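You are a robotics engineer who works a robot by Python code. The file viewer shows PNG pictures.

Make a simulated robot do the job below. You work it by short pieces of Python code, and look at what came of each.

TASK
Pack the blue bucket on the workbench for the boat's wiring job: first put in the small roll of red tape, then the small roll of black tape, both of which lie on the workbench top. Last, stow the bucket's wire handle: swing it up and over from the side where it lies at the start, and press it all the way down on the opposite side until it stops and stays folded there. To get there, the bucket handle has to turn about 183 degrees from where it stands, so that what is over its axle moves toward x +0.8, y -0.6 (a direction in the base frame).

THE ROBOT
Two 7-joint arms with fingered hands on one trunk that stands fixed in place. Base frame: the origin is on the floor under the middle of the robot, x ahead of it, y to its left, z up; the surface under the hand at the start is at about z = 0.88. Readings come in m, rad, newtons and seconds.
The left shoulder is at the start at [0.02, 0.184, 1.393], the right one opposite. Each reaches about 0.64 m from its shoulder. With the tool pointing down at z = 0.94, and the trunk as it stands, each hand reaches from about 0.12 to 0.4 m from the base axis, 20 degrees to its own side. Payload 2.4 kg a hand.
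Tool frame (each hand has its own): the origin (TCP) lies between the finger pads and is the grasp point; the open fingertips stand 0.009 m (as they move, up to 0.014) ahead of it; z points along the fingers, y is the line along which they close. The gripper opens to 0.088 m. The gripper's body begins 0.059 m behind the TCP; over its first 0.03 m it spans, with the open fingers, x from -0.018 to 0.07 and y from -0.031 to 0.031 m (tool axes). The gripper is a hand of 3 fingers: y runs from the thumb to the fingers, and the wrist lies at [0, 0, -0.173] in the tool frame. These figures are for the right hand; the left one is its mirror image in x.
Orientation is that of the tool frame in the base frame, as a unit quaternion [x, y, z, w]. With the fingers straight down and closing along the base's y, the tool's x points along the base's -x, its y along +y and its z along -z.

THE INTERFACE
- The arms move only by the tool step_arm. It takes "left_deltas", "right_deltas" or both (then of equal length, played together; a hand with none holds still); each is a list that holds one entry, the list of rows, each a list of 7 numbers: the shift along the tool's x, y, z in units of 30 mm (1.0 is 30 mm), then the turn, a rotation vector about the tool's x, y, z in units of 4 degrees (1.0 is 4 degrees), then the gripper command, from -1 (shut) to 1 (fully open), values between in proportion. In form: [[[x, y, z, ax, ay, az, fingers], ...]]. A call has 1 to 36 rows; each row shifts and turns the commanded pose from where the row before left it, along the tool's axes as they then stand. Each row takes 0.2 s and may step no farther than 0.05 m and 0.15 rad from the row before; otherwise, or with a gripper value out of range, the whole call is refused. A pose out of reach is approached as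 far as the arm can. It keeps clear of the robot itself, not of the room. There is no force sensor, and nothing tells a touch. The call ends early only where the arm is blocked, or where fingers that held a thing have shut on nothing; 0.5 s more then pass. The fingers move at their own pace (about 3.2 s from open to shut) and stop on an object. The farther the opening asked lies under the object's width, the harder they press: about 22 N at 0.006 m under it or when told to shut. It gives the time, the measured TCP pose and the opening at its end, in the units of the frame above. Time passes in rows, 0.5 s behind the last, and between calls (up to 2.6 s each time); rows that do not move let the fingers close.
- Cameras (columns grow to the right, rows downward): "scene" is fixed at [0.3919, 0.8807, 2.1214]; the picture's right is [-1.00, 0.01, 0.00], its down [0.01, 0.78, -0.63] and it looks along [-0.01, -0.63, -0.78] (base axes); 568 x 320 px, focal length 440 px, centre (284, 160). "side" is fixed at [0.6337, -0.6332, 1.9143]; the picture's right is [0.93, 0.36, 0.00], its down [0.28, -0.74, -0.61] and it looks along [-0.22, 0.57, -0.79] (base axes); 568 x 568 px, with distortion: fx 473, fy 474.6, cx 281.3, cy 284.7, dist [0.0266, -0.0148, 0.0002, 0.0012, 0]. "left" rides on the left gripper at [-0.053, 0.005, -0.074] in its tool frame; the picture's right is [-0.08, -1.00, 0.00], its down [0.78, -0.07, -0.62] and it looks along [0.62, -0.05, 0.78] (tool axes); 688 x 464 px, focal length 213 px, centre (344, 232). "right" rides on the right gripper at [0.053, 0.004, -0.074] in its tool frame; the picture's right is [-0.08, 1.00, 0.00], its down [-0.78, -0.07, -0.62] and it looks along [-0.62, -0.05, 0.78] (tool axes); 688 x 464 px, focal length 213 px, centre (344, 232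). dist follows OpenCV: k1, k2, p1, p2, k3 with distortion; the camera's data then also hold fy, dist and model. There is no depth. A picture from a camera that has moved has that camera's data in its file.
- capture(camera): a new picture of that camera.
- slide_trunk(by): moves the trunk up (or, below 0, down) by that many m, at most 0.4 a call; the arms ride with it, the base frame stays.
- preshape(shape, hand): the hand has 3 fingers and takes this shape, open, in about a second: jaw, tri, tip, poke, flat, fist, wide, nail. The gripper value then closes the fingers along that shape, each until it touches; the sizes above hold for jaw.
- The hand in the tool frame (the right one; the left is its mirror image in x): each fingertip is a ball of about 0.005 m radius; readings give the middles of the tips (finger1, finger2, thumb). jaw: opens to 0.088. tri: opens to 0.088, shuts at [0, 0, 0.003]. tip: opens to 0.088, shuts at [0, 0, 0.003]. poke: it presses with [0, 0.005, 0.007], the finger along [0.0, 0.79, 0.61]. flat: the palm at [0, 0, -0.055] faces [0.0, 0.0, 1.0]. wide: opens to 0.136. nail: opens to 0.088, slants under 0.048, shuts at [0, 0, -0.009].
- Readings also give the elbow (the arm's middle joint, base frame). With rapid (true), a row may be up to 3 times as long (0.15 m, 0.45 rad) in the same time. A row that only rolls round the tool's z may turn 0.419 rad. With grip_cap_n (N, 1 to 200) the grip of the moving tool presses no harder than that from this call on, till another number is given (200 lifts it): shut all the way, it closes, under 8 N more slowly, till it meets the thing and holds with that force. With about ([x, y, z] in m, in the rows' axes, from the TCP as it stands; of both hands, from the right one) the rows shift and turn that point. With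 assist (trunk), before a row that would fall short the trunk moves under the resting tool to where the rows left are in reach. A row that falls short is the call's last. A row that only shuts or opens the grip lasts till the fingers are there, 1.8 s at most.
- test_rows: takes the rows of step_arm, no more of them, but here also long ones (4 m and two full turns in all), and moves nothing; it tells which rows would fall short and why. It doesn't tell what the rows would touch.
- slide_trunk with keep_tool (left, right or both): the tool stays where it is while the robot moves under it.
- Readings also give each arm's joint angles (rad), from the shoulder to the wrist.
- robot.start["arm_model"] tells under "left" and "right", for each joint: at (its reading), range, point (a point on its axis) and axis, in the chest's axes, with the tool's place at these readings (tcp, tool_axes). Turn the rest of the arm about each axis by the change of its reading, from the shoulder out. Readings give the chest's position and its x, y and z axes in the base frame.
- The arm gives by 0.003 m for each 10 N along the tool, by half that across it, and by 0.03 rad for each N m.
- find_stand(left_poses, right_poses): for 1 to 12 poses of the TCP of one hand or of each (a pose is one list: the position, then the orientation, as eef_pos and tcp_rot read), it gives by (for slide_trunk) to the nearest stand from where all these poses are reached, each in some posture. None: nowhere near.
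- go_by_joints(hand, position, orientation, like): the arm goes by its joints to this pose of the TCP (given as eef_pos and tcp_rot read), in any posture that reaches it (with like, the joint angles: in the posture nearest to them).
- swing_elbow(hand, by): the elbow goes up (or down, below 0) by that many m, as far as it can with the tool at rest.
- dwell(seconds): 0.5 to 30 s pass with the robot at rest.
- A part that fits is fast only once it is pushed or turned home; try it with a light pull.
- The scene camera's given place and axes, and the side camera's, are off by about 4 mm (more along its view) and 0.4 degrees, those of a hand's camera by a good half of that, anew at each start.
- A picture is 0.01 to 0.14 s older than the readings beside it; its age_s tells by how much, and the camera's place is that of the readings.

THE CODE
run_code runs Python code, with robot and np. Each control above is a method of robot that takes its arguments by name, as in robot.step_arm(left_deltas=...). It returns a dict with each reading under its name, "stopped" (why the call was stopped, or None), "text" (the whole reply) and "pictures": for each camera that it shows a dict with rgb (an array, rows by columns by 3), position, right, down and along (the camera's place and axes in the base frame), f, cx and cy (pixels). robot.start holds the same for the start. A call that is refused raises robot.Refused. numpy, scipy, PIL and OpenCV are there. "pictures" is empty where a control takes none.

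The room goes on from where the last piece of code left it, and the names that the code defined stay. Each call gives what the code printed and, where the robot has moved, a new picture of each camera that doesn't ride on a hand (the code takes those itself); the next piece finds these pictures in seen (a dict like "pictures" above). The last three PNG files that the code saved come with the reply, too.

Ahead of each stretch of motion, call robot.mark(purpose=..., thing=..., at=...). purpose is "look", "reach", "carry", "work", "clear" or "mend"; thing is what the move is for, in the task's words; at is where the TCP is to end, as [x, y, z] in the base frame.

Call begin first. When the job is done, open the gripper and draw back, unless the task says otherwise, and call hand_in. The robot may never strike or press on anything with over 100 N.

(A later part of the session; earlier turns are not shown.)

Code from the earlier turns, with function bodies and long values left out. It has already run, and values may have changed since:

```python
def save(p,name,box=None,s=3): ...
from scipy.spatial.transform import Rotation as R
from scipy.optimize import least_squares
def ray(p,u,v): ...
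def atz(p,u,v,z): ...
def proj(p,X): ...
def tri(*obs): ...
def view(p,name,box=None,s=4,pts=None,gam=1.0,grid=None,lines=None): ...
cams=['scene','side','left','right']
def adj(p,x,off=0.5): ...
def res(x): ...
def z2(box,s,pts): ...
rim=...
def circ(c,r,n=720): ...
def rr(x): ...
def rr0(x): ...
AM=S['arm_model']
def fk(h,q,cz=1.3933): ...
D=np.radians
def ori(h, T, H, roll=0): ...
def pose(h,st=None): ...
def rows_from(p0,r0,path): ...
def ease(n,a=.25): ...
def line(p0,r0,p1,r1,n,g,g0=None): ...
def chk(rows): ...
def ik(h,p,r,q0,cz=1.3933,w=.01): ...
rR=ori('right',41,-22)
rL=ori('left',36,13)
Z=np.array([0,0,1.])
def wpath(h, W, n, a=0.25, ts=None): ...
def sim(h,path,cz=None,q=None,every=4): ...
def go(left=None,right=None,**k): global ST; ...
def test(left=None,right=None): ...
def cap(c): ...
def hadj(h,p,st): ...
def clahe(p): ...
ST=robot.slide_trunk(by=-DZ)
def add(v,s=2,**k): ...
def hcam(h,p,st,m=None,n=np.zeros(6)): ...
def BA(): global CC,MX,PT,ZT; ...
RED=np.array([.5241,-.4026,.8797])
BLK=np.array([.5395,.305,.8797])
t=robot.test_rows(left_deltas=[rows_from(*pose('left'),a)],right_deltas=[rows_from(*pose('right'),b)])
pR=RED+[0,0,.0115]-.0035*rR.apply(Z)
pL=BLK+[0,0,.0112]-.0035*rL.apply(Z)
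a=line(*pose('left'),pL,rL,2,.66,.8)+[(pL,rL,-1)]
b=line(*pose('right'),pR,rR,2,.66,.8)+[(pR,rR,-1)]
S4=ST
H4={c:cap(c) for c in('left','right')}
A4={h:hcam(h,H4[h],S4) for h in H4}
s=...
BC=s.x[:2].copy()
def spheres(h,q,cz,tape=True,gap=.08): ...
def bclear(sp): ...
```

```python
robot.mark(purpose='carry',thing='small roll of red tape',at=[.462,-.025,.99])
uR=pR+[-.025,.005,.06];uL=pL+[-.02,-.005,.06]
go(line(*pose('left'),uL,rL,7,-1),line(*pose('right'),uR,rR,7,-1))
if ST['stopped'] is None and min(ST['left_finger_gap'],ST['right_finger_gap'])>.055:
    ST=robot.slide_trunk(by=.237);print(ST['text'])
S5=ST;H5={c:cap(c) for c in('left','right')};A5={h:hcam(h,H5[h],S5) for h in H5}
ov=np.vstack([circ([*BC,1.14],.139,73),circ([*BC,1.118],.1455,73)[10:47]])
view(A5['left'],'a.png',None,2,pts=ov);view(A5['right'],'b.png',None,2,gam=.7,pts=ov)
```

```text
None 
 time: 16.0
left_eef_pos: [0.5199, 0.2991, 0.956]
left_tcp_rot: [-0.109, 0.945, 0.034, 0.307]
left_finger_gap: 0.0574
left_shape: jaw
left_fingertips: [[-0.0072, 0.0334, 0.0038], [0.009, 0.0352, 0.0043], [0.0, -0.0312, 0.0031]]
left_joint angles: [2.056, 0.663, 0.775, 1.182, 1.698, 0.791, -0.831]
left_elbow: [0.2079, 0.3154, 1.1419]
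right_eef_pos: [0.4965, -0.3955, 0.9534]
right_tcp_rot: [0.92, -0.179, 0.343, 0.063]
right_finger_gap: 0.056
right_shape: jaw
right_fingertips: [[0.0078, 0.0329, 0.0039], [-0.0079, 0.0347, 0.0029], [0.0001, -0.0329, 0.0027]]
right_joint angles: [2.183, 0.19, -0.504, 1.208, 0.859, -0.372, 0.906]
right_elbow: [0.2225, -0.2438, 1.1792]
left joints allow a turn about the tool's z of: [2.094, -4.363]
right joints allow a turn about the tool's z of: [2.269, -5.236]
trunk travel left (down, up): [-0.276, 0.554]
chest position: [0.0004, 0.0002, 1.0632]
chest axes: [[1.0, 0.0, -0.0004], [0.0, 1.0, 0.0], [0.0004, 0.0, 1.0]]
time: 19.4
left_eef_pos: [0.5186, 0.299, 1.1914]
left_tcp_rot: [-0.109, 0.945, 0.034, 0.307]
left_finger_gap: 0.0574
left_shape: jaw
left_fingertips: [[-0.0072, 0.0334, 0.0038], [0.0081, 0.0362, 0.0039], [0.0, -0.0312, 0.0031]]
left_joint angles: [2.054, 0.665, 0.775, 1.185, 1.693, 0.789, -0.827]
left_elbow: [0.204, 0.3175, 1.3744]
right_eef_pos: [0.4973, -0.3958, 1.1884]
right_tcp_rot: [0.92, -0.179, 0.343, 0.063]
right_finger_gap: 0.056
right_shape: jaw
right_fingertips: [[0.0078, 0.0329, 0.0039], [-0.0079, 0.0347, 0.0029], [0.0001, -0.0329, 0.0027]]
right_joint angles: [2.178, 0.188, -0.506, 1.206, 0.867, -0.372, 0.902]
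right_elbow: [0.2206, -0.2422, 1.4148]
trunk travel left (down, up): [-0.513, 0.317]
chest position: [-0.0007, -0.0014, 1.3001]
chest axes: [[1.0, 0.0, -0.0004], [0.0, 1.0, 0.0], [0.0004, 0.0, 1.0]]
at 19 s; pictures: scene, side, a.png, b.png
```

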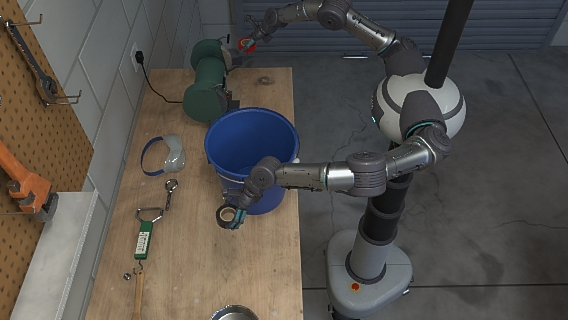

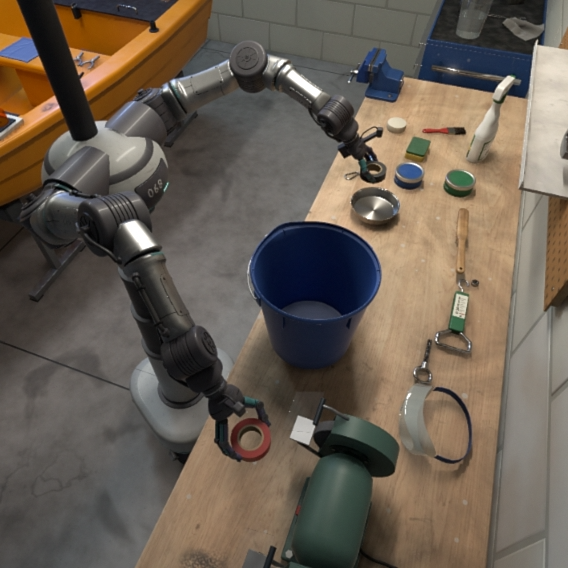

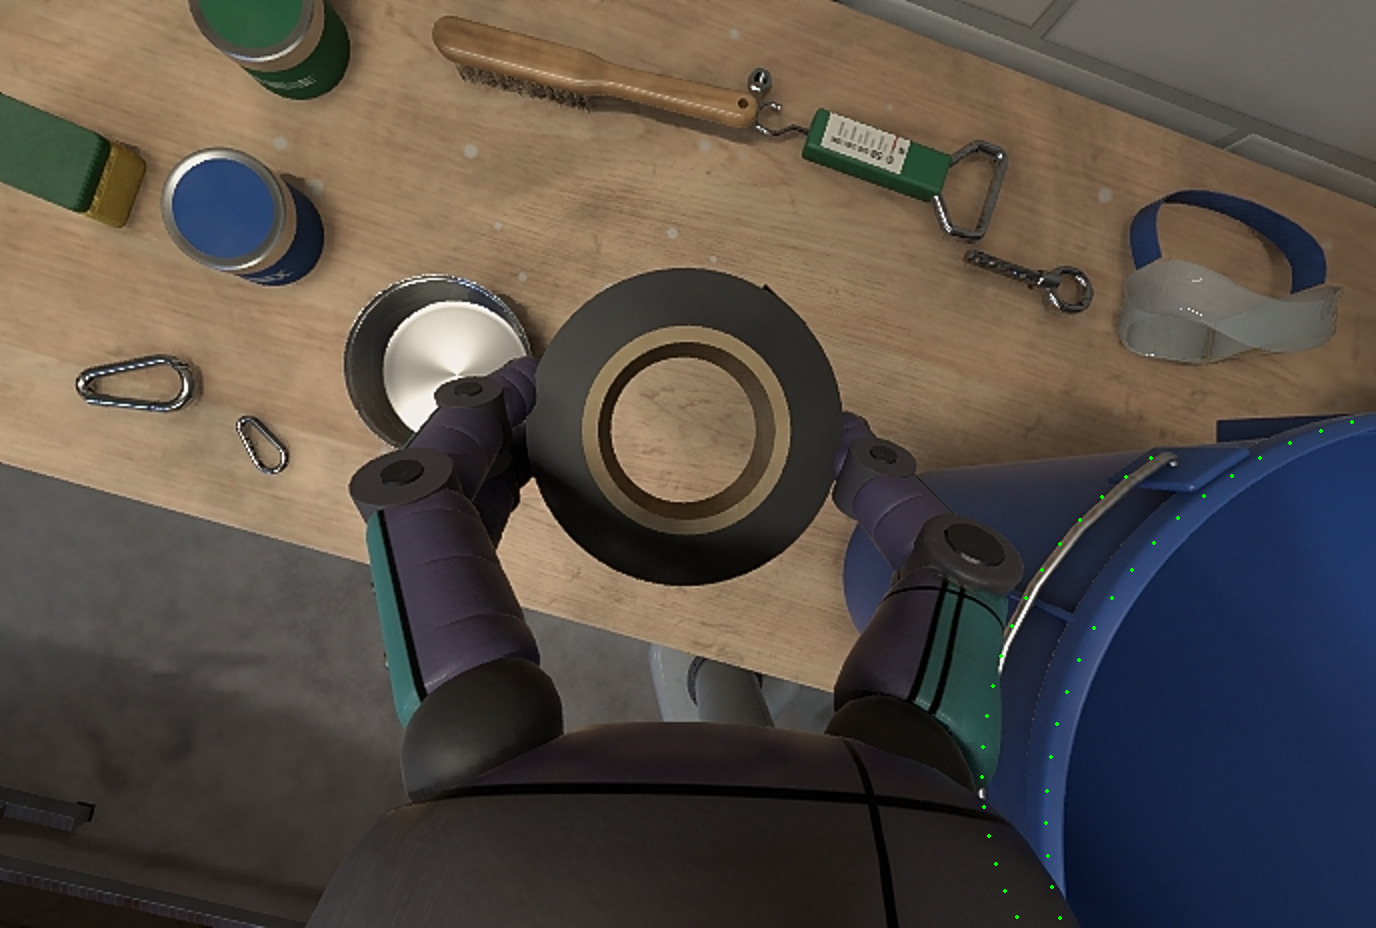

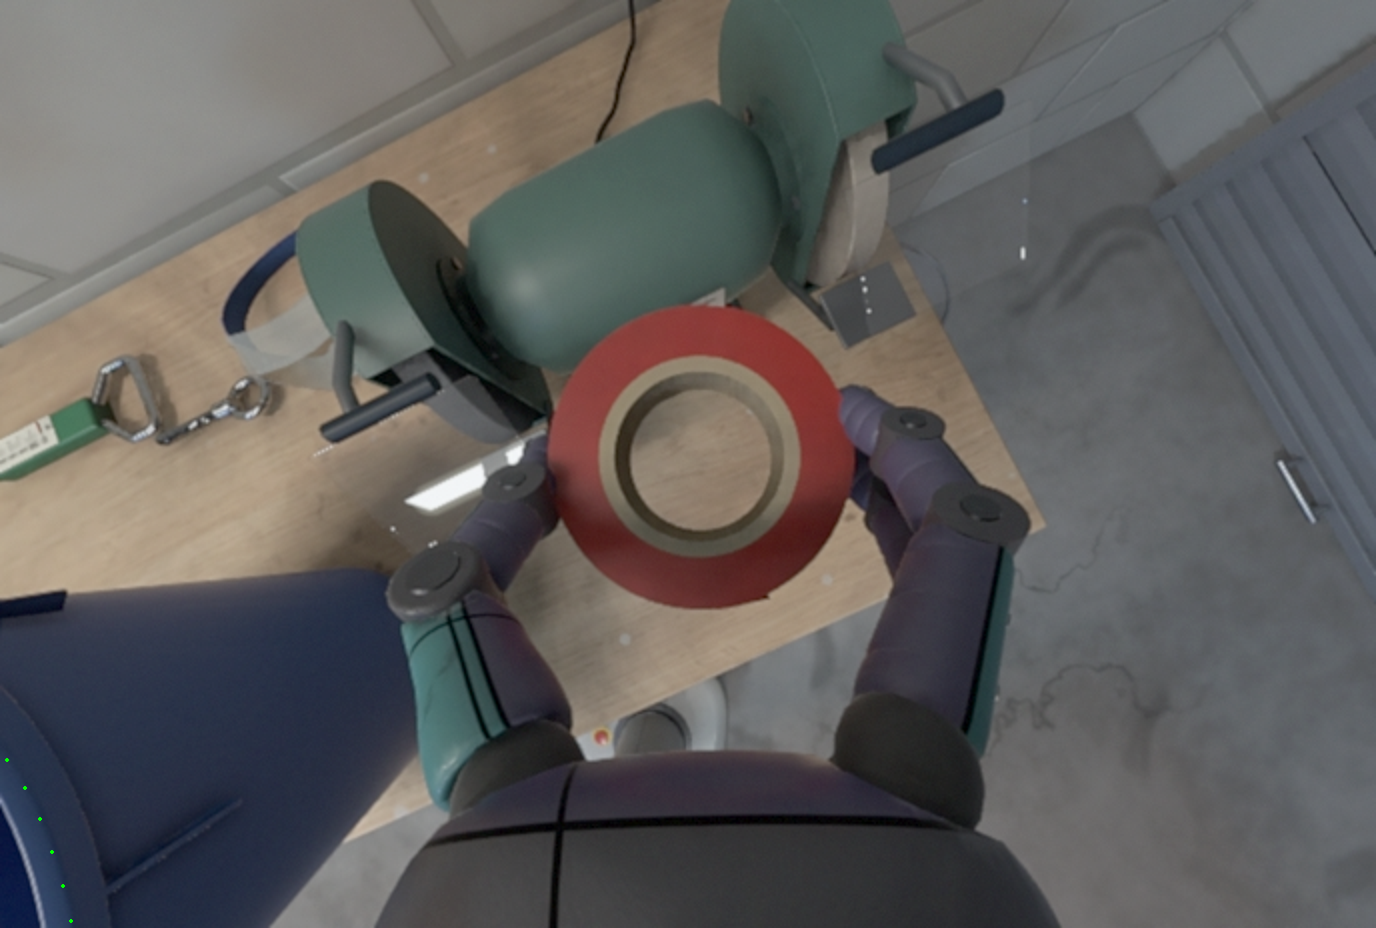

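```python
def simc(h,path,q=None,tape=True,gap=.07,every=3):
    cz=ST['chest position'][2]
    q=np.array(ST[h+'_joint angles']) if q is None else q
    for i,(p,r,g) in enumerate(path):
        q,e1,e2=ik(h,p,r,q,cz)
        if i%every==every-1 or i==len(path)-1:print(i,p,q.round(2),round(e1,4),fk(h,q,cz)[2][3],np.round(bclear(spheres(h,q,cz,tape,gap)),4))
    return q
def deep(h,dw,wz,T,Hs,H):
    sh=np.array([.02,-.184 if h=='right' else .184])
    return np.r_[sh+dw*np.array([np.cos(D(Hs)),np.sin(D(Hs))]),wz]+.173*ori(h,T,H).apply(Z)
dR=deep('right',.435,1.16,13,21.5,5);print(dR)
oR=np.array([.46,-.04,1.185])
p1=wpath('right',[[*pose('right')[0],41,-22,0,-1],[.475,-.19,1.215,32,-8,0,-1],[*oR,22,5,0,-1]],18)
p2=wpath('right',[[*oR,22,5,0,-1],[*dR,13,5,0,-1]],14)
test(None,p1+p2);simc('right',p1+p2)
```

```text
[ 0.4635 -0.0212  0.9914]
[(np.float64(0.027), np.float64(0.051))] every row is in reach
right fingertips at the last pose, as now bent (base frame): [[0.476, -0.054, 0.991], [0.46, -0.058, 0.988], [0.462, 0.011, 0.99]]
2 [ 0.4943 -0.3693  1.196 ] [ 2.23  0.11 -0.49  1.3   0.87 -0.36  0.91] 0.0 [ 0.2213 -0.2237  1.4268] [ 0.1924 46.    ]
5 [ 0.4862 -0.2959  1.2095] [ 2.33 -0.08 -0.45  1.46  0.87 -0.39  0.97] 0.0 [ 0.2095 -0.177   1.4489] [ 0.1284 46.    ]
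8 [ 0.4778 -0.217   1.2147] [ 2.39 -0.28 -0.4   1.53  0.87 -0.48  1.07] 0.0 [ 0.1964 -0.128   1.4545] [ 0.0733 46.    ]
11 [ 0.4697 -0.1384  1.2108] [ 2.43 -0.4  -0.27  1.49  0.72 -0.56  1.28] 0.0 [ 0.1857 -0.0971  1.4519] [ 0.0316 49.    ]
14 [ 0.4625 -0.066   1.1935] [ 2.39 -0.4  -0.04  1.35  0.35 -0.62  1.6 ] 0.0 [ 0.1907 -0.0915  1.4429] [ 0.0406 48.    ]
17 [ 0.46  -0.04   1.185] [ 2.34 -0.4   0.04  1.26  0.22 -0.66  1.7 ] 0.0 [ 0.1964 -0.0896  1.4345] [ 0.0468 48.    ]
20 [ 0.4604 -0.0377  1.1615] [ 2.27 -0.4   0.05  1.24  0.19 -0.63  1.73] 0.0 [ 0.2051 -0.0895  1.422 ] [ 0.0356 48.    ]
23 [ 0.4614 -0.0324  1.1065] [ 2.09 -0.4   0.04  1.15  0.1  -0.6   1.8 ] 0.0 [ 0.2243 -0.0896  1.3862] [ 0.0267 48.    ]
26 [ 0.4624 -0.027   1.0516] [ 1.87 -0.4   0.01  0.97  0.03 -0.61  1.86] 0.0 [ 0.2386 -0.0904  1.3393] [ 0.0247 48.    ]
29 [ 0.4633 -0.0222  1.0019] [ 1.6  -0.4  -0.05  0.67 -0.01 -0.71  1.89] 0.0 [ 0.2423 -0.0931  1.2809] [ 0.023 48.   ]
31 [ 0.4635 -0.0212  0.9914] [ 1.52 -0.39 -0.07  0.56 -0.02 -0.75  1.9 ] 0.0 [ 0.2408 -0.0948  1.2636] [ 0.0226 48.    ]
at 19 s; pictures: scene, side
```

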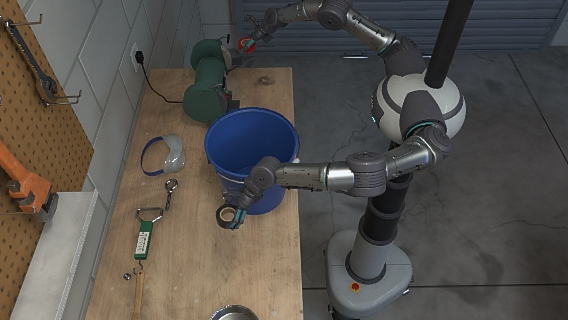

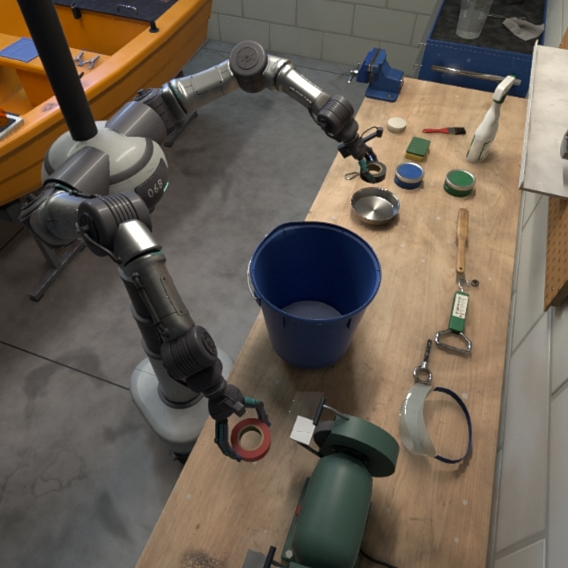

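```python
robot.mark(purpose='carry',thing='small roll of red tape',at=[float(v) for v in dR])
go(None,p1)
S6=ST;H6={c:cap(c) for c in('right',)};A6={h:hcam(h,H6[h],S6) for h in H6}
view(A6['right'],'b.png',None,2,gam=.7,pts=ov)
test(None,p2);simc('right',p2)
```

```text
None 
 time: 23.2
left_eef_pos: [0.5185, 0.3, 1.1912]
left_tcp_rot: [-0.109, 0.945, 0.034, 0.307]
left_finger_gap: 0.0574
left_shape: jaw
left_fingertips: [[-0.0072, 0.0334, 0.0038], [0.0081, 0.0362, 0.0039], [0.0, -0.0312, 0.0031]]
left_joint angles: [2.056, 0.665, 0.775, 1.185, 1.695, 0.791, -0.829]
left_elbow: [0.205, 0.3158, 1.3773]
right_eef_pos: [0.4598, -0.0398, 1.1859]
right_tcp_rot: [0.98, 0.043, 0.193, -0.008]
right_finger_gap: 0.0559
right_shape: jaw
right_fingertips: [[0.0078, 0.0329, 0.0039], [-0.0079, 0.0347, 0.0029], [0.0001, -0.0329, 0.0027]]
right_joint angles: [2.342, -0.353, 0.113, 1.267, 0.087, -0.653, 1.792]
right_elbow: [0.2001, -0.1002, 1.4358]
right joints allow a turn about the tool's z of: [1.222, -5.411]
trunk travel left (down, up): [-0.513, 0.317]
chest position: [-0.0008, -0.0013, 1.3002]
chest axes: [[1.0, 0.0, -0.0003], [0.0, 1.0, -0.0001], [0.0003, 0.0001, 1.0]]
[(np.float64(0.0184), np.float64(0.015))] every row is in reach
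right fingertips at the last pose, as now bent (base frame): [[0.475, -0.054, 0.99], [0.46, -0.058, 0.987], [0.462, 0.011, 0.989]]
2 [ 0.4604 -0.0377  1.1615] [ 2.27 -0.37  0.1   1.24  0.08 -0.63  1.8 ] 0.0 [ 0.2076 -0.0962  1.4234] [ 0.0356 48.    ]
5 [ 0.4614 -0.0324  1.1065] [ 2.09 -0.39  0.06  1.15  0.08 -0.59  1.82] 0.0 [ 0.225  -0.0912  1.3865] [ 0.0267 48.    ]
8 [ 0.4624 -0.027   1.0516] [ 1.87 -0.4   0.01  0.97  0.03 -0.61  1.86] 0.0 [ 0.2386 -0.0904  1.3393] [ 0.0247 48.    ]
11 [ 0.4633 -0.0222  1.0019] [ 1.6  -0.4  -0.05  0.67 -0.01 -0.71  1.89] 0.0 [ 0.2423 -0.0932  1.2809] [ 0.023 48.   ]
13 [ 0.4635 -0.0212  0.9914] [ 1.52 -0.39 -0.07  0.56 -0.02 -0.75  1.9 ] 0.0 [ 0.2408 -0.0949  1.2636] [ 0.0226 48.    ]
at 23 s; pictures: scene, side, b.png
```

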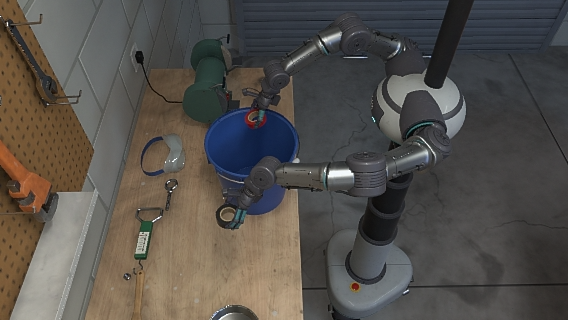

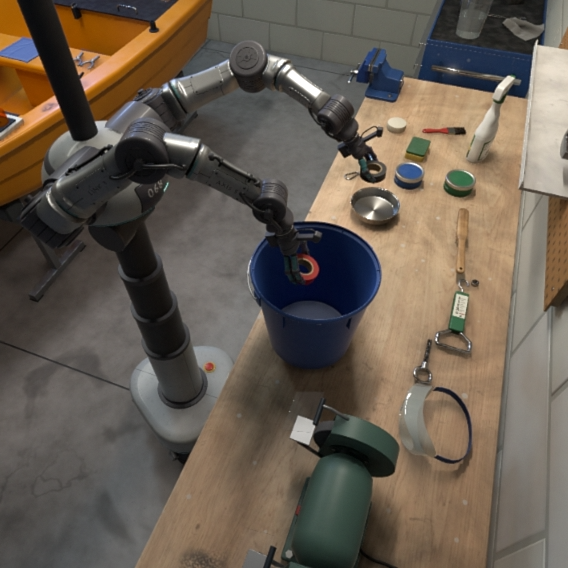

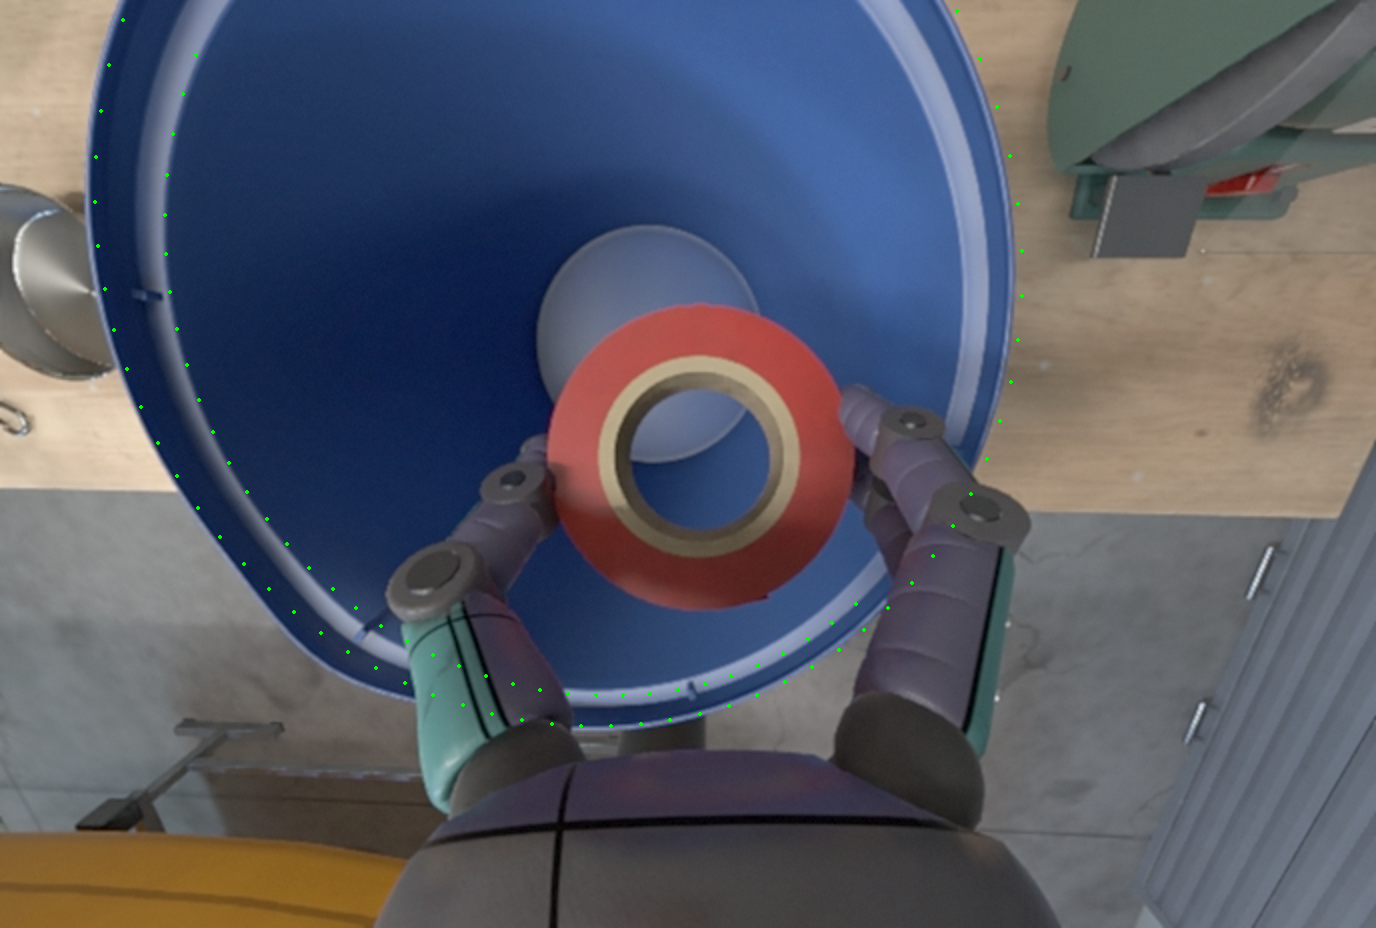

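```python
dR=deep('right',.432,1.155,13,21.8,5)
p2=wpath('right',[[*pose('right')[0],22,5,0,-1],[*dR,13,5,0,-1]],14)
go(None,p2)
print(bclear(spheres('right',np.array(ST['right_joint angles']),1.3)))
if ST['stopped'] is None:
    robot.mark(purpose='clear',thing='small roll of red tape',at=[float(v) for v in dR])
    go(None,[(*pose('right'),.7)])
S7=ST;H7={c:cap(c) for c in('right',)};A7={h:hcam(h,H7[h],S7) for h in H7}
view(A7['right'],'b.png',None,2,gam=.7,pts=circ([*BC,.886],.1,40))
```

```text
None 
 time: 26.5
left_eef_pos: [0.5185, 0.3, 1.1912]
left_tcp_rot: [-0.109, 0.945, 0.034, 0.307]
left_finger_gap: 0.0574
left_shape: jaw
left_fingertips: [[-0.0072, 0.0334, 0.0038], [0.0081, 0.0362, 0.0039], [0.0, -0.0312, 0.0031]]
left_joint angles: [2.056, 0.665, 0.775, 1.185, 1.695, 0.791, -0.829]
left_elbow: [0.205, 0.3158, 1.3773]
right_eef_pos: [0.4601, -0.0208, 0.9848]
right_tcp_rot: [0.993, 0.043, 0.112, -0.004]
right_finger_gap: 0.0563
right_shape: jaw
right_fingertips: [[0.0078, 0.0329, 0.0039], [-0.0079, 0.0347, 0.0029], [-0.0004, -0.033, 0.0041]]
right_joint angles: [1.525, -0.33, 0.157, 0.59, -0.332, -0.74, 2.012]
right_elbow: [0.2429, -0.1003, 1.2643]
right joints allow a turn about the tool's z of: [1.047, -5.236]
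trunk travel left (down, up): [-0.513, 0.317]
chest position: [-0.0007, -0.0012, 1.3001]
chest axes: [[1.0, 0.0, -0.0004], [0.0, 1.0, -0.0001], [0.0004, 0.0001, 1.0]]
(np.float64(0.017228914451440286), 48)
None 
 time: 28.0
left_eef_pos: [0.5185, 0.3, 1.1912]
left_tcp_rot: [-0.109, 0.945, 0.034, 0.307]
left_finger_gap: 0.0574
left_shape: jaw
left_fingertips: [[-0.0072, 0.0334, 0.0038], [0.0081, 0.0362, 0.0039], [0.0, -0.0312, 0.0031]]
left_joint angles: [2.056, 0.665, 0.775, 1.185, 1.695, 0.791, -0.829]
left_elbow: [0.205, 0.3158, 1.3773]
right_eef_pos: [0.4602, -0.0208, 0.9851]
right_tcp_rot: [0.993, 0.043, 0.113, -0.003]
right_finger_gap: 0.0738
right_shape: jaw
right_fingertips: [[0.0087, 0.0416, 0.0044], [-0.0076, 0.0432, 0.0028], [0.0001, -0.0428, 0.0026]]
right_joint angles: [1.525, -0.33, 0.157, 0.592, -0.33, -0.74, 2.012]
right_elbow: [0.2429, -0.1003, 1.2643]
right joints allow a turn about the tool's z of: [1.047, -5.236]
trunk travel left (down, up): [-0.513, 0.317]
chest position: [-0.0007, -0.0012, 1.3001]
chest axes: [[1.0, 0.0, -0.0004], [0.0, 1.0, -0.0001], [0.0004, 0.0001, 1.0]]
at 28 s; pictures: scene, side, b.png
```

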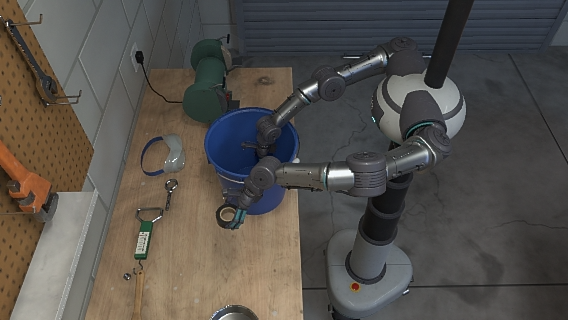

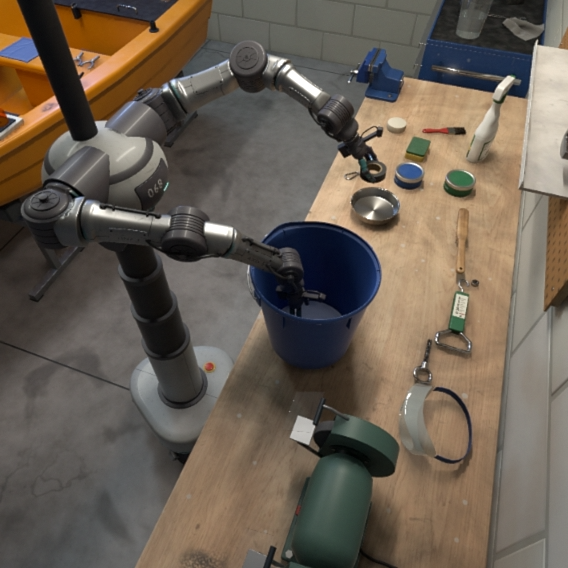

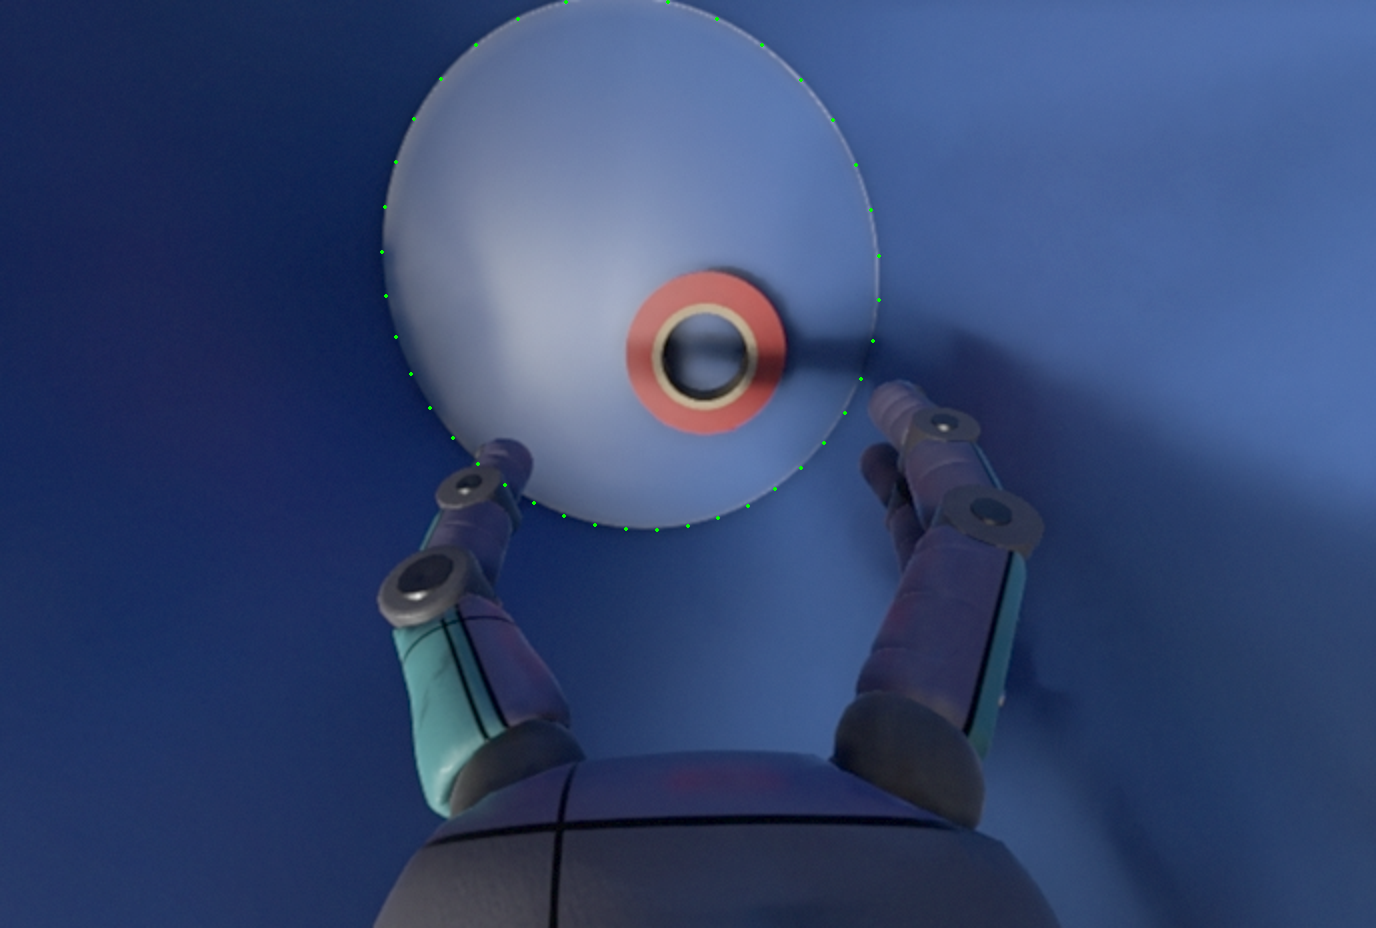

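```python
AZ=50.3;HC=np.array([.4745,.007,1.119]);RW=.1455
def hframe(th):
    a=np.array([np.cos(D(AZ)),np.sin(D(AZ)),0]);u=np.array([a[1],-a[0],0])
    return a,-u*np.cos(D(th))+Z*np.sin(D(th)),u*np.sin(D(th))+Z*np.cos(D(th))
def wirept(th,psi):
    a,e,n=hframe(th);return HC+RW*(-a*np.cos(D(psi))+e*np.sin(D(psi)))
def hpose(th,psi=40,phi=40,beta=0,off=(0,0,.003)):
    a,e,n=hframe(th);z=a*np.cos(D(phi))-e*np.sin(D(phi))
    r=R.from_matrix(np.c_[np.cross(n,z),n,z])*R.from_rotvec([D(beta),0,0])
    return wirept(th,psi)-r.apply(off),r
GF=-.68
p,r=hpose(0);print(p,(ori('right',90,10.3,-90).inv()*r).magnitude(),(ori('right',90,10.3,90).inv()*r).magnitude())
p3=wpath('right',[[*pose('right')[0],13,5,0,.7],[.455,-.035,1.12,20,5,0,.2],[.42,-.065,1.205,32,7,-8,-.3],[.32,-.10,1.195,55,10,-30,GF]],22)
p4=wpath('right',[[.32,-.10,1.195,55,10,-30,GF],[.305,-.024,1.12,90,10.3,-90,GF]],13)
test(None,p3+p4);q=simc('right',p3+p4,tape=False,gap=.05)
sw=[(*hpose(t,phi=np.interp(t,[0,180],[40,28]),beta=np.interp(t,[90,180],[0,-20])),GF) for t in np.linspace(0,182,10)]
test(None,p3[3::3]+p4[::3]+sw);q=simc('right',sw,q,tape=False,gap=.02,every=1);print(sw[-1][1].apply(Z))
```

```text
[ 0.3284 -0.0196  1.119 ] 3.640109616122045e-16 3.141592653589793
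[(np.float64(0.0264), np.float64(0.124))] right hand would fall short: row 20, 21, 24, 25, 26 (row 20: joint 2, 4 at its end (1 is at the shoulder); short by 0.008 m and 0.035 rad; another posture of the arm reaches the last pose; with assist the robot looks for a place from which the rows are in reach)
right fingertips at the last pose, as now bent (base frame): [[0.307, -0.016, 1.164], [0.309, -0.032, 1.165], [0.308, -0.024, 1.079]]
2 [ 0.4601 -0.0211  1.0034] [ 1.62 -0.33  0.17  0.71 -0.32 -0.7   2.02] 0.0 [ 0.2467 -0.1035  1.2861] [ 0.0251 33.    ]
5 [ 0.4588 -0.0254  1.0566] [ 1.88 -0.31  0.21  1.   -0.3  -0.62  2.05] 0.0 [ 0.2436 -0.1064  1.3456] [ 0.0265 33.    ]
8 [ 0.4552 -0.0347  1.118 ] [ 2.14 -0.28  0.25  1.25 -0.29 -0.55  2.06] 0.0 [ 0.226  -0.113   1.4032] [ 0.0337 45.    ]
11 [ 0.4369 -0.0531  1.1872] [ 2.46 -0.2   0.29  1.57 -0.33 -0.43  2.01] 0.0 [ 0.1867 -0.1283  1.4651] [ 0.0427 48.    ]
14 [ 0.4029 -0.0736  1.2049] [ 2.69 -0.24  0.24  1.96 -0.41 -0.06  1.98] 0.0 [ 0.1436 -0.1219  1.4975] [ 0.0522 48.    ]
17 [ 0.3523 -0.0912  1.2009] [ 2.86 -0.4   0.2   2.39 -0.22  0.47  1.71] 0.0 [ 0.1062 -0.086   1.5025] [ 0.0407 46.    ]
20 [ 0.3221 -0.0995  1.1955] [ 2.89 -0.4   0.25  2.51 -0.07  0.56  1.47] 0.008 [ 0.0989 -0.0847  1.5049] [ 0.0448 46.    ]
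23 [ 0.3191 -0.0952  1.1903] [ 2.86 -0.4   0.31  2.51  0.11  0.61  1.26] 0.0109 [ 0.1049 -0.0833  1.5018] [ 0.0384 46.    ]
26 [ 0.3148 -0.0737  1.169 ] [ 2.46 -0.4   0.5   2.51  0.56  1.32  0.69] 0.0121 [ 0.1736 -0.0791  1.4533] [ 0.0174 46.    ]
29 [ 0.3102 -0.0503  1.146 ] [ 2.12 -0.4   0.44  2.48  0.42  1.8   0.35] 0.0 [ 0.2171 -0.0803  1.3921] [ 0.02 46.  ]
32 [ 0.3059 -0.0288  1.1247] [ 1.87 -0.4   0.44  2.31  0.37  2.01 -0.07] 0.0022 [ 0.2337 -0.0804  1.3408] [ 0.021 48.   ]
34 [ 0.305 -0.024  1.12 ] [ 1.84 -0.4   0.44  2.28  0.35  2.01 -0.16] 0.0038 [ 0.2347 -0.0803  1.3353] [ 0.0175 48.    ]
[(np.float64(0.0701), np.float64(0.372))] right hand would fall short: row 7, 8, 9, 10, 11 (row 7: joint 2, 4 at its end (1 is at the shoulder); short by 0.017 m and 0.087 rad; another posture of the arm reaches the last pose; with assist the robot looks for a place from which the rows are in reach)
right fingertips at the last pose, as now bent (base frame): [[0.479, -0.153, 1.077], [0.463, -0.151, 1.077], [0.479, -0.126, 1.158]]
0 [ 0.3284 -0.0196  1.119 ] [ 1.8  -0.4   0.39  2.16  0.31  2.01 -0.17] 0.0002 [ 0.2365 -0.0814  1.3253] [-0.0047 48.    ]
1 [ 0.3329 -0.0234  1.152 ] [ 2.05 -0.16  0.57  2.37  0.25  1.72 -0.08] 0.0 [ 0.2386 -0.1331  1.3881] [-0.0051 46.    ]
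2 [ 0.346  -0.0342  1.1809] [ 2.25  0.17  0.64  2.45  0.21  1.26 -0.02] 0.0 [ 0.2187 -0.2097  1.4343] [ 0.0152 46.    ]
3 [ 0.3658 -0.0508  1.2021] [2.37 0.48 0.62 2.36 0.22 0.72 0.01] 0.0 [ 0.1883 -0.2805  1.4433] [ 0.0413 46.    ]
4 [ 0.3901 -0.071   1.213 ] [2.4  0.64 0.58 2.14 0.3  0.22 0.06] 0.0 [ 0.172  -0.3162  1.4326] [ 0.0589 48.    ]
5 [ 0.4157 -0.0923  1.2124] [ 2.33  0.69  0.54  1.89  0.39 -0.16  0.18] 0.0 [ 0.1764 -0.3257  1.4167] [ 0.0515 48.    ]
6 [ 0.4395 -0.1121  1.2004] [ 2.2   0.67  0.52  1.63  0.47 -0.46  0.34] 0.0 [ 0.1918 -0.3223  1.3976] [ 0.0343 48.    ]
7 [ 0.4587 -0.128   1.1785] [ 2.03  0.61  0.52  1.35  0.55 -0.74  0.55] 0.0 [ 0.2124 -0.3116  1.3697] [ 0.0101 48.    ]
8 [ 0.4709 -0.1381  1.1495] [ 1.81  0.54  0.52  1.03  0.62 -1.01  0.81] 0.0 [ 0.2321 -0.2951  1.3289] [-0.0038 48.    ]
9 [ 0.4747 -0.1412  1.1167] [ 1.51  0.41  0.56  0.56  0.69 -1.32  1.13] 0.0 [ 0.2435 -0.2673  1.2651] [-0.0098 46.    ]
[ 0.1816  0.9276 -0.3264]
at 28 s; pictures: scene, side
```

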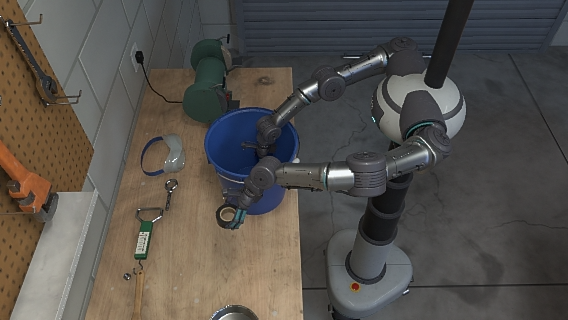

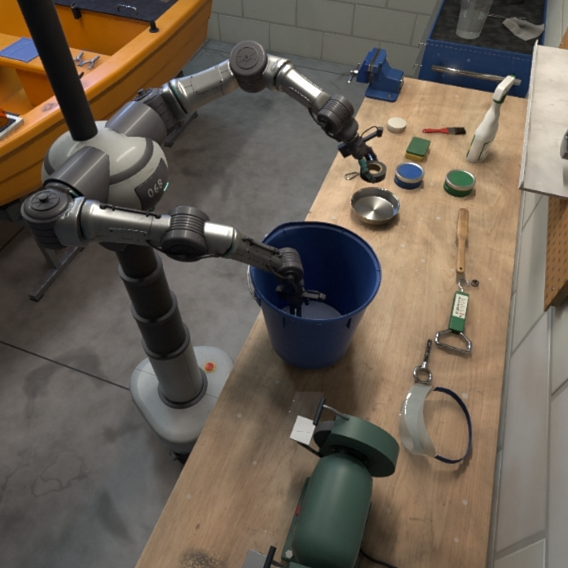

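```python
def ik_sw(h,p,r,sw,q0,cz=1.3):
    # sw: elbow swivel, 0 = up, 90 = outward
    sh=np.array([.0204,-.1842 if h=='right' else .1845,cz]);w=p-.173*r.apply(Z);d=(w-sh)/np.linalg.norm(w-sh)
    up=Z-d*(d@Z);up/=np.linalg.norm(up);out=np.cross(d,up)*(1 if h=='right' else -1)
    def f(q):
        P,M,pts,_=fk(h,q,cz);e=pts[3]-sh
        return np.r_[(P-p)*10,R.from_matrix(M@r.as_matrix().T).as_rotvec(),np.arctan2(e@out,e@up)-D(sw)]
    s=least_squares(f,q0);return s.x,s.cost
rg=np.array(AM['right']['range'])
for phi,beta in((40,0),(25,0),(25,15)):
    p,r=hpose(0,40,phi,beta,(0,-.02,.02));q=np.array([1.8,-.4,.39,2.16,.31,2.01,-.17]);print(phi,beta,p,r.apply(Z))
    for s_ in(0,20,40,60,80,100,120):
        q,c=ik_sw('right',p,r,s_,q);print('  ',s_,q.round(2),round(c,5),fk('right',q,1.3)[2][3],np.min(np.minimum(q-rg[:,0],rg[:,1]-q)).round(2))
```

```text
40 0 [ 0.3117 -0.0226  1.139 ] [0.9839 0.1788 0.    ]
   0 [ 2.04 -0.77  0.34  2.28  0.68  1.87  0.23] 0.0 [ 0.1798 -0.0121  1.3539] -0.36
   20 [ 1.9  -0.48  0.43  2.28  0.44  2.04 -0.07] 0.0 [ 0.2239 -0.0638  1.3451] -0.08
   40 [ 1.75 -0.21  0.54  2.28  0.14  2.14 -0.43] 0.0 [ 0.2518 -0.121   1.3197] -0.13
   60 [ 1.57  0.04  0.7   2.28 -0.2   2.13 -0.81] 0.0 [ 0.2602 -0.1768  1.2808] -0.12
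   80 [ 1.35  0.25  0.9   2.28 -0.49  2.02 -1.16] 0.0 [ 0.248  -0.2244  1.2331] -0.01
   100 [ 1.08  0.41  1.16  2.28 -0.71  1.83 -1.45] 0.0 [ 0.2167 -0.2581  1.1823] 0.18
   120 [ 0.75  0.49  1.47  2.28 -0.87  1.6  -1.68] 0.0 [ 0.1702 -0.2739  1.1345] 0.23
25 0 [ 0.3133 -0.0276  1.139 ] [0.9041 0.4274 0.    ]
   0 [ 1.93 -0.52  0.18  2.35  0.12  2.04  0.05] 0.0 [ 0.2222 -0.0619  1.3477] -0.11
   20 [ 1.85 -0.22  0.31  2.35 -0.16  2.03 -0.32] 0.0 [ 0.2504 -0.1252  1.3392] -0.02
   40 [ 1.73  0.07  0.46  2.35 -0.41  1.93 -0.66] 0.0 [ 0.2606 -0.1898  1.3146] 0.07
   60 [ 1.56  0.34  0.66  2.35 -0.61  1.77 -0.96] 0.0 [ 0.2513 -0.2479  1.277 ] 0.17
   80 [ 1.31  0.56  0.93  2.35 -0.75  1.56 -1.22] 0.0 [ 0.2238 -0.2926  1.2308] 0.17
   100 [ 0.97  0.7   1.29  2.35 -0.83  1.33 -1.46] 0.0 [ 0.1813 -0.3183  1.1817] 0.17
   120 [ 0.56  0.72  1.72  2.35 -0.85  1.08 -1.69] 0.0 [ 0.129  -0.3221  1.1355] 0.17
25 15 [ 0.3186 -0.0251  1.1435] [ 0.8733  0.4128 -0.2588]
   0 [ 2.2  -0.45  0.31  2.46  0.09  1.63  0.03] 0.0 [ 0.2061 -0.0735  1.4059] -0.05
   20 [ 2.09 -0.15  0.42  2.46 -0.02  1.64 -0.31] 0.0 [ 0.2364 -0.1377  1.3955] 0.06
   40 [ 1.94  0.13  0.56  2.46 -0.13  1.62 -0.64] 0.0 [ 0.2514 -0.2012  1.3654] 0.06
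   60 [ 1.74  0.38  0.76  2.46 -0.22  1.56 -0.98] 0.0 [ 0.2492 -0.2563  1.3194] 0.06
   80 [ 1.46  0.58  1.04  2.46 -0.29  1.47 -1.3 ] 0.0 [ 0.2301 -0.2963  1.2629] 0.06
   100 [ 1.09  0.69  1.41  2.46 -0.33  1.36 -1.63] 0.0 [ 0.1963 -0.3164  1.2028] 0.06
   120 [ 0.68  0.68  1.81  2.46 -0.34  1.25 -1.96] 0.0 [ 0.152  -0.3143  1.1463] 0.06
at 28 s; pictures: none, as the robot has not moved
```

```python
dL=deep('left',.432,1.158,14,-17.5,-10);oL=np.array([.465,.055,1.185]);print(dL)
for Wt in ([.36,-.10,1.19,45,28,-25],[.35,-.08,1.19,48,27,-30],[.36,-.13,1.18,45,30,-30]):
    p3=wpath('right',[[*pose('right')[0],13,5,0,.7],[.455,-.035,1.12,20,8,0,.4],[.425,-.06,1.2,30,17,-8,.2],[*Wt,0]],20)
    p4=wpath('right',[[*Wt,0],[.32,-.055,1.165,70,27,-62,0],[.312,-.03,1.138,90,27,-90,0]],14)
    test(None,p3+p4);q=simc('right',p3+p4,tape=False,gap=.045)
pl=wpath('left',[[*pose('left')[0],36,13,0,-1],[.485,.16,1.215,29,0,0,-1],[*oL,22,-8,0,-1],[*dL,14,-10,0,-1]],26,a=.2)
simc('left',pl)
```

```text
[0.4732 0.0468 0.9901]
[(np.float64(0.0266), np.float64(0.131))] right hand would fall short: row 25, 26, 27, 28, 29, 30, 31 (row 25: joint 4 at its end (1 is at the shoulder); short by 0.005 m and 0.052 rad; another posture of the arm reaches the last pose; with assist the robot looks for a place from which the rows are in reach)
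right fingertips at the last pose, as now bent (base frame): [[0.312, -0.022, 1.182], [0.318, -0.036, 1.183], [0.314, -0.029, 1.097]]
2 [ 0.4601 -0.0212  1.0051] [ 1.63 -0.32  0.17  0.73 -0.32 -0.7   2.03] 0.0 [ 0.2468 -0.1035  1.2886] [ 0.025 33.   ]
5 [ 0.4586 -0.026   1.061 ] [ 1.91 -0.3   0.22  1.03 -0.31 -0.61  2.04] 0.0 [ 0.243  -0.1078  1.3507] [ 0.0265 33.    ]
8 [ 0.4548 -0.0354  1.1225] [ 2.16 -0.25  0.27  1.28 -0.31 -0.54  2.01] 0.0 [ 0.2257 -0.1185  1.4074] [ 0.0359 45.    ]
11 [ 0.4352 -0.0524  1.1912] [ 2.45 -0.11  0.34  1.59 -0.4  -0.42  1.86] 0.0 [ 0.1896 -0.1485  1.4676] [ 0.0485 48.    ]
14 [ 0.4015 -0.0756  1.1992] [ 2.63 -0.02  0.28  1.97 -0.55 -0.05  1.71] 0.0 [ 0.1601 -0.1711  1.4958] [ 0.0472 48.    ]
17 [ 0.3673 -0.0958  1.1925] [ 2.71 -0.04  0.14  2.26 -0.65  0.35  1.53] 0.0 [ 0.1443 -0.17    1.5061] [ 0.0336 46.    ]
20 [ 0.3586 -0.0988  1.1895] [ 2.71 -0.07  0.1   2.33 -0.65  0.47  1.47] 0.0 [ 0.1437 -0.1643  1.506 ] [ 0.0334 46.    ]
23 [ 0.3401 -0.0811  1.1817] [ 2.67 -0.31  0.08  2.48 -0.45  0.89  1.23] 0.0 [ 0.1472 -0.1097  1.4908] [ 0.0286 46.    ]
26 [ 0.3222 -0.0594  1.1683] [ 2.43 -0.4   0.12  2.51 -0.24  1.35  0.78] 0.0111 [ 0.1824 -0.0879  1.4499] [ 0.0151 46.    ]
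29 [ 0.3144 -0.0414  1.1524] [ 2.13 -0.4   0.21  2.5  -0.03  1.81  0.26] 0.0 [ 0.2184 -0.0856  1.395 ] [ 0.0147 46.    ]
32 [ 0.312  -0.0307  1.1389] [ 1.85 -0.17  0.3   2.36 -0.24  2.01 -0.34] 0.0 [ 0.2527 -0.1356  1.3402] [ 0.0112 46.    ]
33 [ 0.312 -0.03   1.138] [ 1.82 -0.13  0.32  2.35 -0.28  2.01 -0.4 ] 0.0 [ 0.2553 -0.1446  1.3345] [ 0.0113 46.    ]
[(np.float64(0.0277), np.float64(0.121))] right hand would fall short: row 25, 26, 27, 28, 29, 30 (row 25: joint 4 at its end (1 is at the shoulder); short by 0.009 m and 0.122 rad; another posture of the arm reaches the last pose; with assist the robot looks for a place from which the rows are in reach)
right fingertips at the last pose, as now bent (base frame): [[0.312, -0.022, 1.182], [0.318, -0.036, 1.183], [0.315, -0.029, 1.097]]
2 [ 0.4601 -0.0212  1.0062] [ 1.64 -0.32  0.17  0.74 -0.32 -0.69  2.03] 0.0 [ 0.2469 -0.1036  1.29  ] [ 0.0251 33.    ]
5 [ 0.4584 -0.0266  1.0652] [ 1.92 -0.3   0.22  1.05 -0.31 -0.6   2.03] 0.0 [ 0.2422 -0.1084  1.355 ] [ 0.0273 33.    ]
8 [ 0.4537 -0.037   1.1309] [ 2.19 -0.24  0.28  1.31 -0.32 -0.53  2.  ] 0.0 [ 0.2225 -0.1208  1.4146] [ 0.0355 48.    ]
11 [ 0.4298 -0.0573  1.1978] [ 2.5  -0.08  0.35  1.66 -0.42 -0.37  1.83] 0.0 [ 0.1831 -0.1558  1.4754] [ 0.0512 48.    ]
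14 [ 0.3931 -0.0715  1.1987] [ 2.66 -0.07  0.26  2.05 -0.56  0.06  1.7 ] 0.0 [ 0.1529 -0.1601  1.4997] [ 0.0448 46.    ]
17 [ 0.3575 -0.0789  1.1922] [ 2.74 -0.2   0.15  2.33 -0.57  0.5   1.52] 0.0 [ 0.136  -0.1338  1.5053] [ 0.0317 46.    ]
20 [ 0.349  -0.0794  1.1894] [ 2.74 -0.24  0.12  2.39 -0.55  0.62  1.45] 0.0 [ 0.1353 -0.1238  1.503 ] [ 0.0314 46.    ]
23 [ 0.3346 -0.0702  1.1805] [ 2.67 -0.4   0.11  2.51 -0.37  0.99  1.19] 0.0 [ 0.1439 -0.0879  1.4831] [ 0.0275 46.    ]
26 [ 0.3209 -0.0565  1.1666] [ 2.38 -0.4   0.13  2.51 -0.19  1.44  0.69] 0.0111 [ 0.1903 -0.0875  1.4406] [ 0.0134 46.    ]
29 [ 0.3141 -0.0419  1.151 ] [ 2.11 -0.4   0.2   2.49 -0.03  1.84  0.24] 0.0 [ 0.2206 -0.0858  1.3906] [ 0.0144 46.    ]
32 [ 0.312  -0.0308  1.1388] [ 1.84 -0.17  0.3   2.36 -0.24  2.01 -0.34] 0.0 [ 0.253  -0.1366  1.3396] [ 0.0113 46.    ]
33 [ 0.312 -0.03   1.138] [ 1.82 -0.13  0.32  2.35 -0.28  2.01 -0.4 ] 0.0 [ 0.2553 -0.1446  1.3345] [ 0.0113 46.    ]
[(np.float64(0.0272), np.float64(0.124))] right hand would fall short: row 25, 26, 27, 28, 29, 30 (row 25: joint 4 at its end (1 is at the shoulder); short by 0.009 m and 0.052 rad; another posture of the arm reaches the last pose; with assist the robot looks for a place from which the rows are in reach)
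right fingertips at the last pose, as now bent (base frame): [[0.312, -0.022, 1.182], [0.318, -0.037, 1.183], [0.314, -0.029, 1.097]]
2 [ 0.4601 -0.0212  1.0061] [ 1.64 -0.32  0.17  0.74 -0.32 -0.69  2.03] 0.0 [ 0.2469 -0.1036  1.2898] [ 0.0251 33.    ]
5 [ 0.4584 -0.0265  1.0648] [ 1.92 -0.3   0.22  1.05 -0.31 -0.61  2.03] 0.0 [ 0.2422 -0.1083  1.3546] [ 0.0272 33.    ]
8 [ 0.4538 -0.0367  1.13  ] [ 2.19 -0.24  0.28  1.3  -0.31 -0.53  2.  ] 0.0 [ 0.2228 -0.1204  1.4138] [ 0.0358 48.    ]
11 [ 0.4302 -0.0555  1.1973] [ 2.49 -0.09  0.35  1.65 -0.42 -0.37  1.84] 0.0 [ 0.1834 -0.1538  1.4747] [ 0.0516 48.    ]
14 [ 0.3969 -0.0886  1.1976] [ 2.64  0.02  0.25  2.03 -0.61  0.01  1.65] 0.0 [ 0.1583 -0.1834  1.4975] [ 0.0418 46.    ]
17 [ 0.3664 -0.1227  1.1845] [ 2.67  0.07  0.05  2.27 -0.77  0.38  1.4 ] 0.0 [ 0.1513 -0.1984  1.5017] [ 0.0343 46.    ]
20 [ 0.3586 -0.1275  1.1798] [ 2.66  0.05  0.    2.33 -0.78  0.5   1.32] 0.0 [ 0.1536 -0.1961  1.5004] [ 0.0382 46.    ]
23 [ 0.3393 -0.0934  1.1759] [ 2.61 -0.21  0.04  2.49 -0.48  0.93  1.06] 0.0 [ 0.1609 -0.1324  1.4887] [ 0.031 46.   ]
26 [ 0.3214 -0.0585  1.1666] [ 2.39 -0.4   0.12  2.51 -0.22  1.41  0.72] 0.0111 [ 0.1885 -0.0878  1.443 ] [ 0.014 46.   ]
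29 [ 0.3142 -0.0383  1.1527] [ 2.12 -0.4   0.23  2.49 -0.02  1.82  0.24] 0.0 [ 0.2191 -0.0853  1.3933] [ 0.0138 46.    ]
32 [ 0.312  -0.0302  1.139 ] [ 1.85 -0.17  0.3   2.36 -0.24  2.01 -0.34] 0.0 [ 0.2528 -0.1358  1.3399] [ 0.0111 46.    ]
33 [ 0.312 -0.03   1.138] [ 1.82 -0.13  0.32  2.35 -0.28  2.01 -0.4 ] 0.0 [ 0.2553 -0.1446  1.3345] [ 0.0113 46.    ]
2 [0.5137 0.2818 1.1981] [ 2.09  0.65  0.78  1.24  1.69  0.81 -0.81] 0.0 [0.2043 0.3155 1.3834] [ 0.1029 46.    ]
5 [0.5005 0.2288 1.2107] [ 2.14  0.59  0.81  1.35  1.72  0.87 -0.77] 0.0 [0.2058 0.3027 1.3981] [ 0.0707 46.    ]
8 [0.4864 0.1664 1.215 ] [ 2.15  0.49  0.87  1.39  1.78  0.93 -0.75] 0.0 [0.2144 0.2783 1.4075] [ 0.0388 49.    ]
11 [0.4716 0.0922 1.2047] [ 2.11  0.31  0.94  1.35  1.85  0.98 -0.73] 0.0 [0.2299 0.237  1.4064] [ 0.0409 49.    ]
14 [0.465  0.0539 1.1793] [ 2.02  0.19  0.97  1.26  1.89  1.   -0.76] 0.0 [0.2421 0.2085 1.3906] [ 0.0422 47.    ]
17 [0.4655 0.0497 1.1327] [ 1.9   0.15  0.94  1.18  1.89  0.96 -0.8 ] 0.0 [0.2523 0.1984 1.363 ] [ 0.0259 47.    ]
20 [0.4682 0.0474 1.0614] [ 1.7   0.07  0.91  1.01  1.87  0.9  -0.86] 0.0 [0.2606 0.1813 1.3143] [ 0.0188 47.    ]
23 [0.4722 0.0468 1.0022] [ 1.48 -0.02  0.92  0.71  1.88  0.87 -1.01] 0.0 [0.2565 0.1578 1.2622] [ 0.0116 47.    ]
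25 [0.4732 0.0468 0.9901] [ 1.42 -0.06  0.93  0.61  1.9   0.88 -1.07] 0.0 [0.2529 0.1495 1.2489] [ 0.01 47.  ]
at 28 s; pictures: scene, side
```

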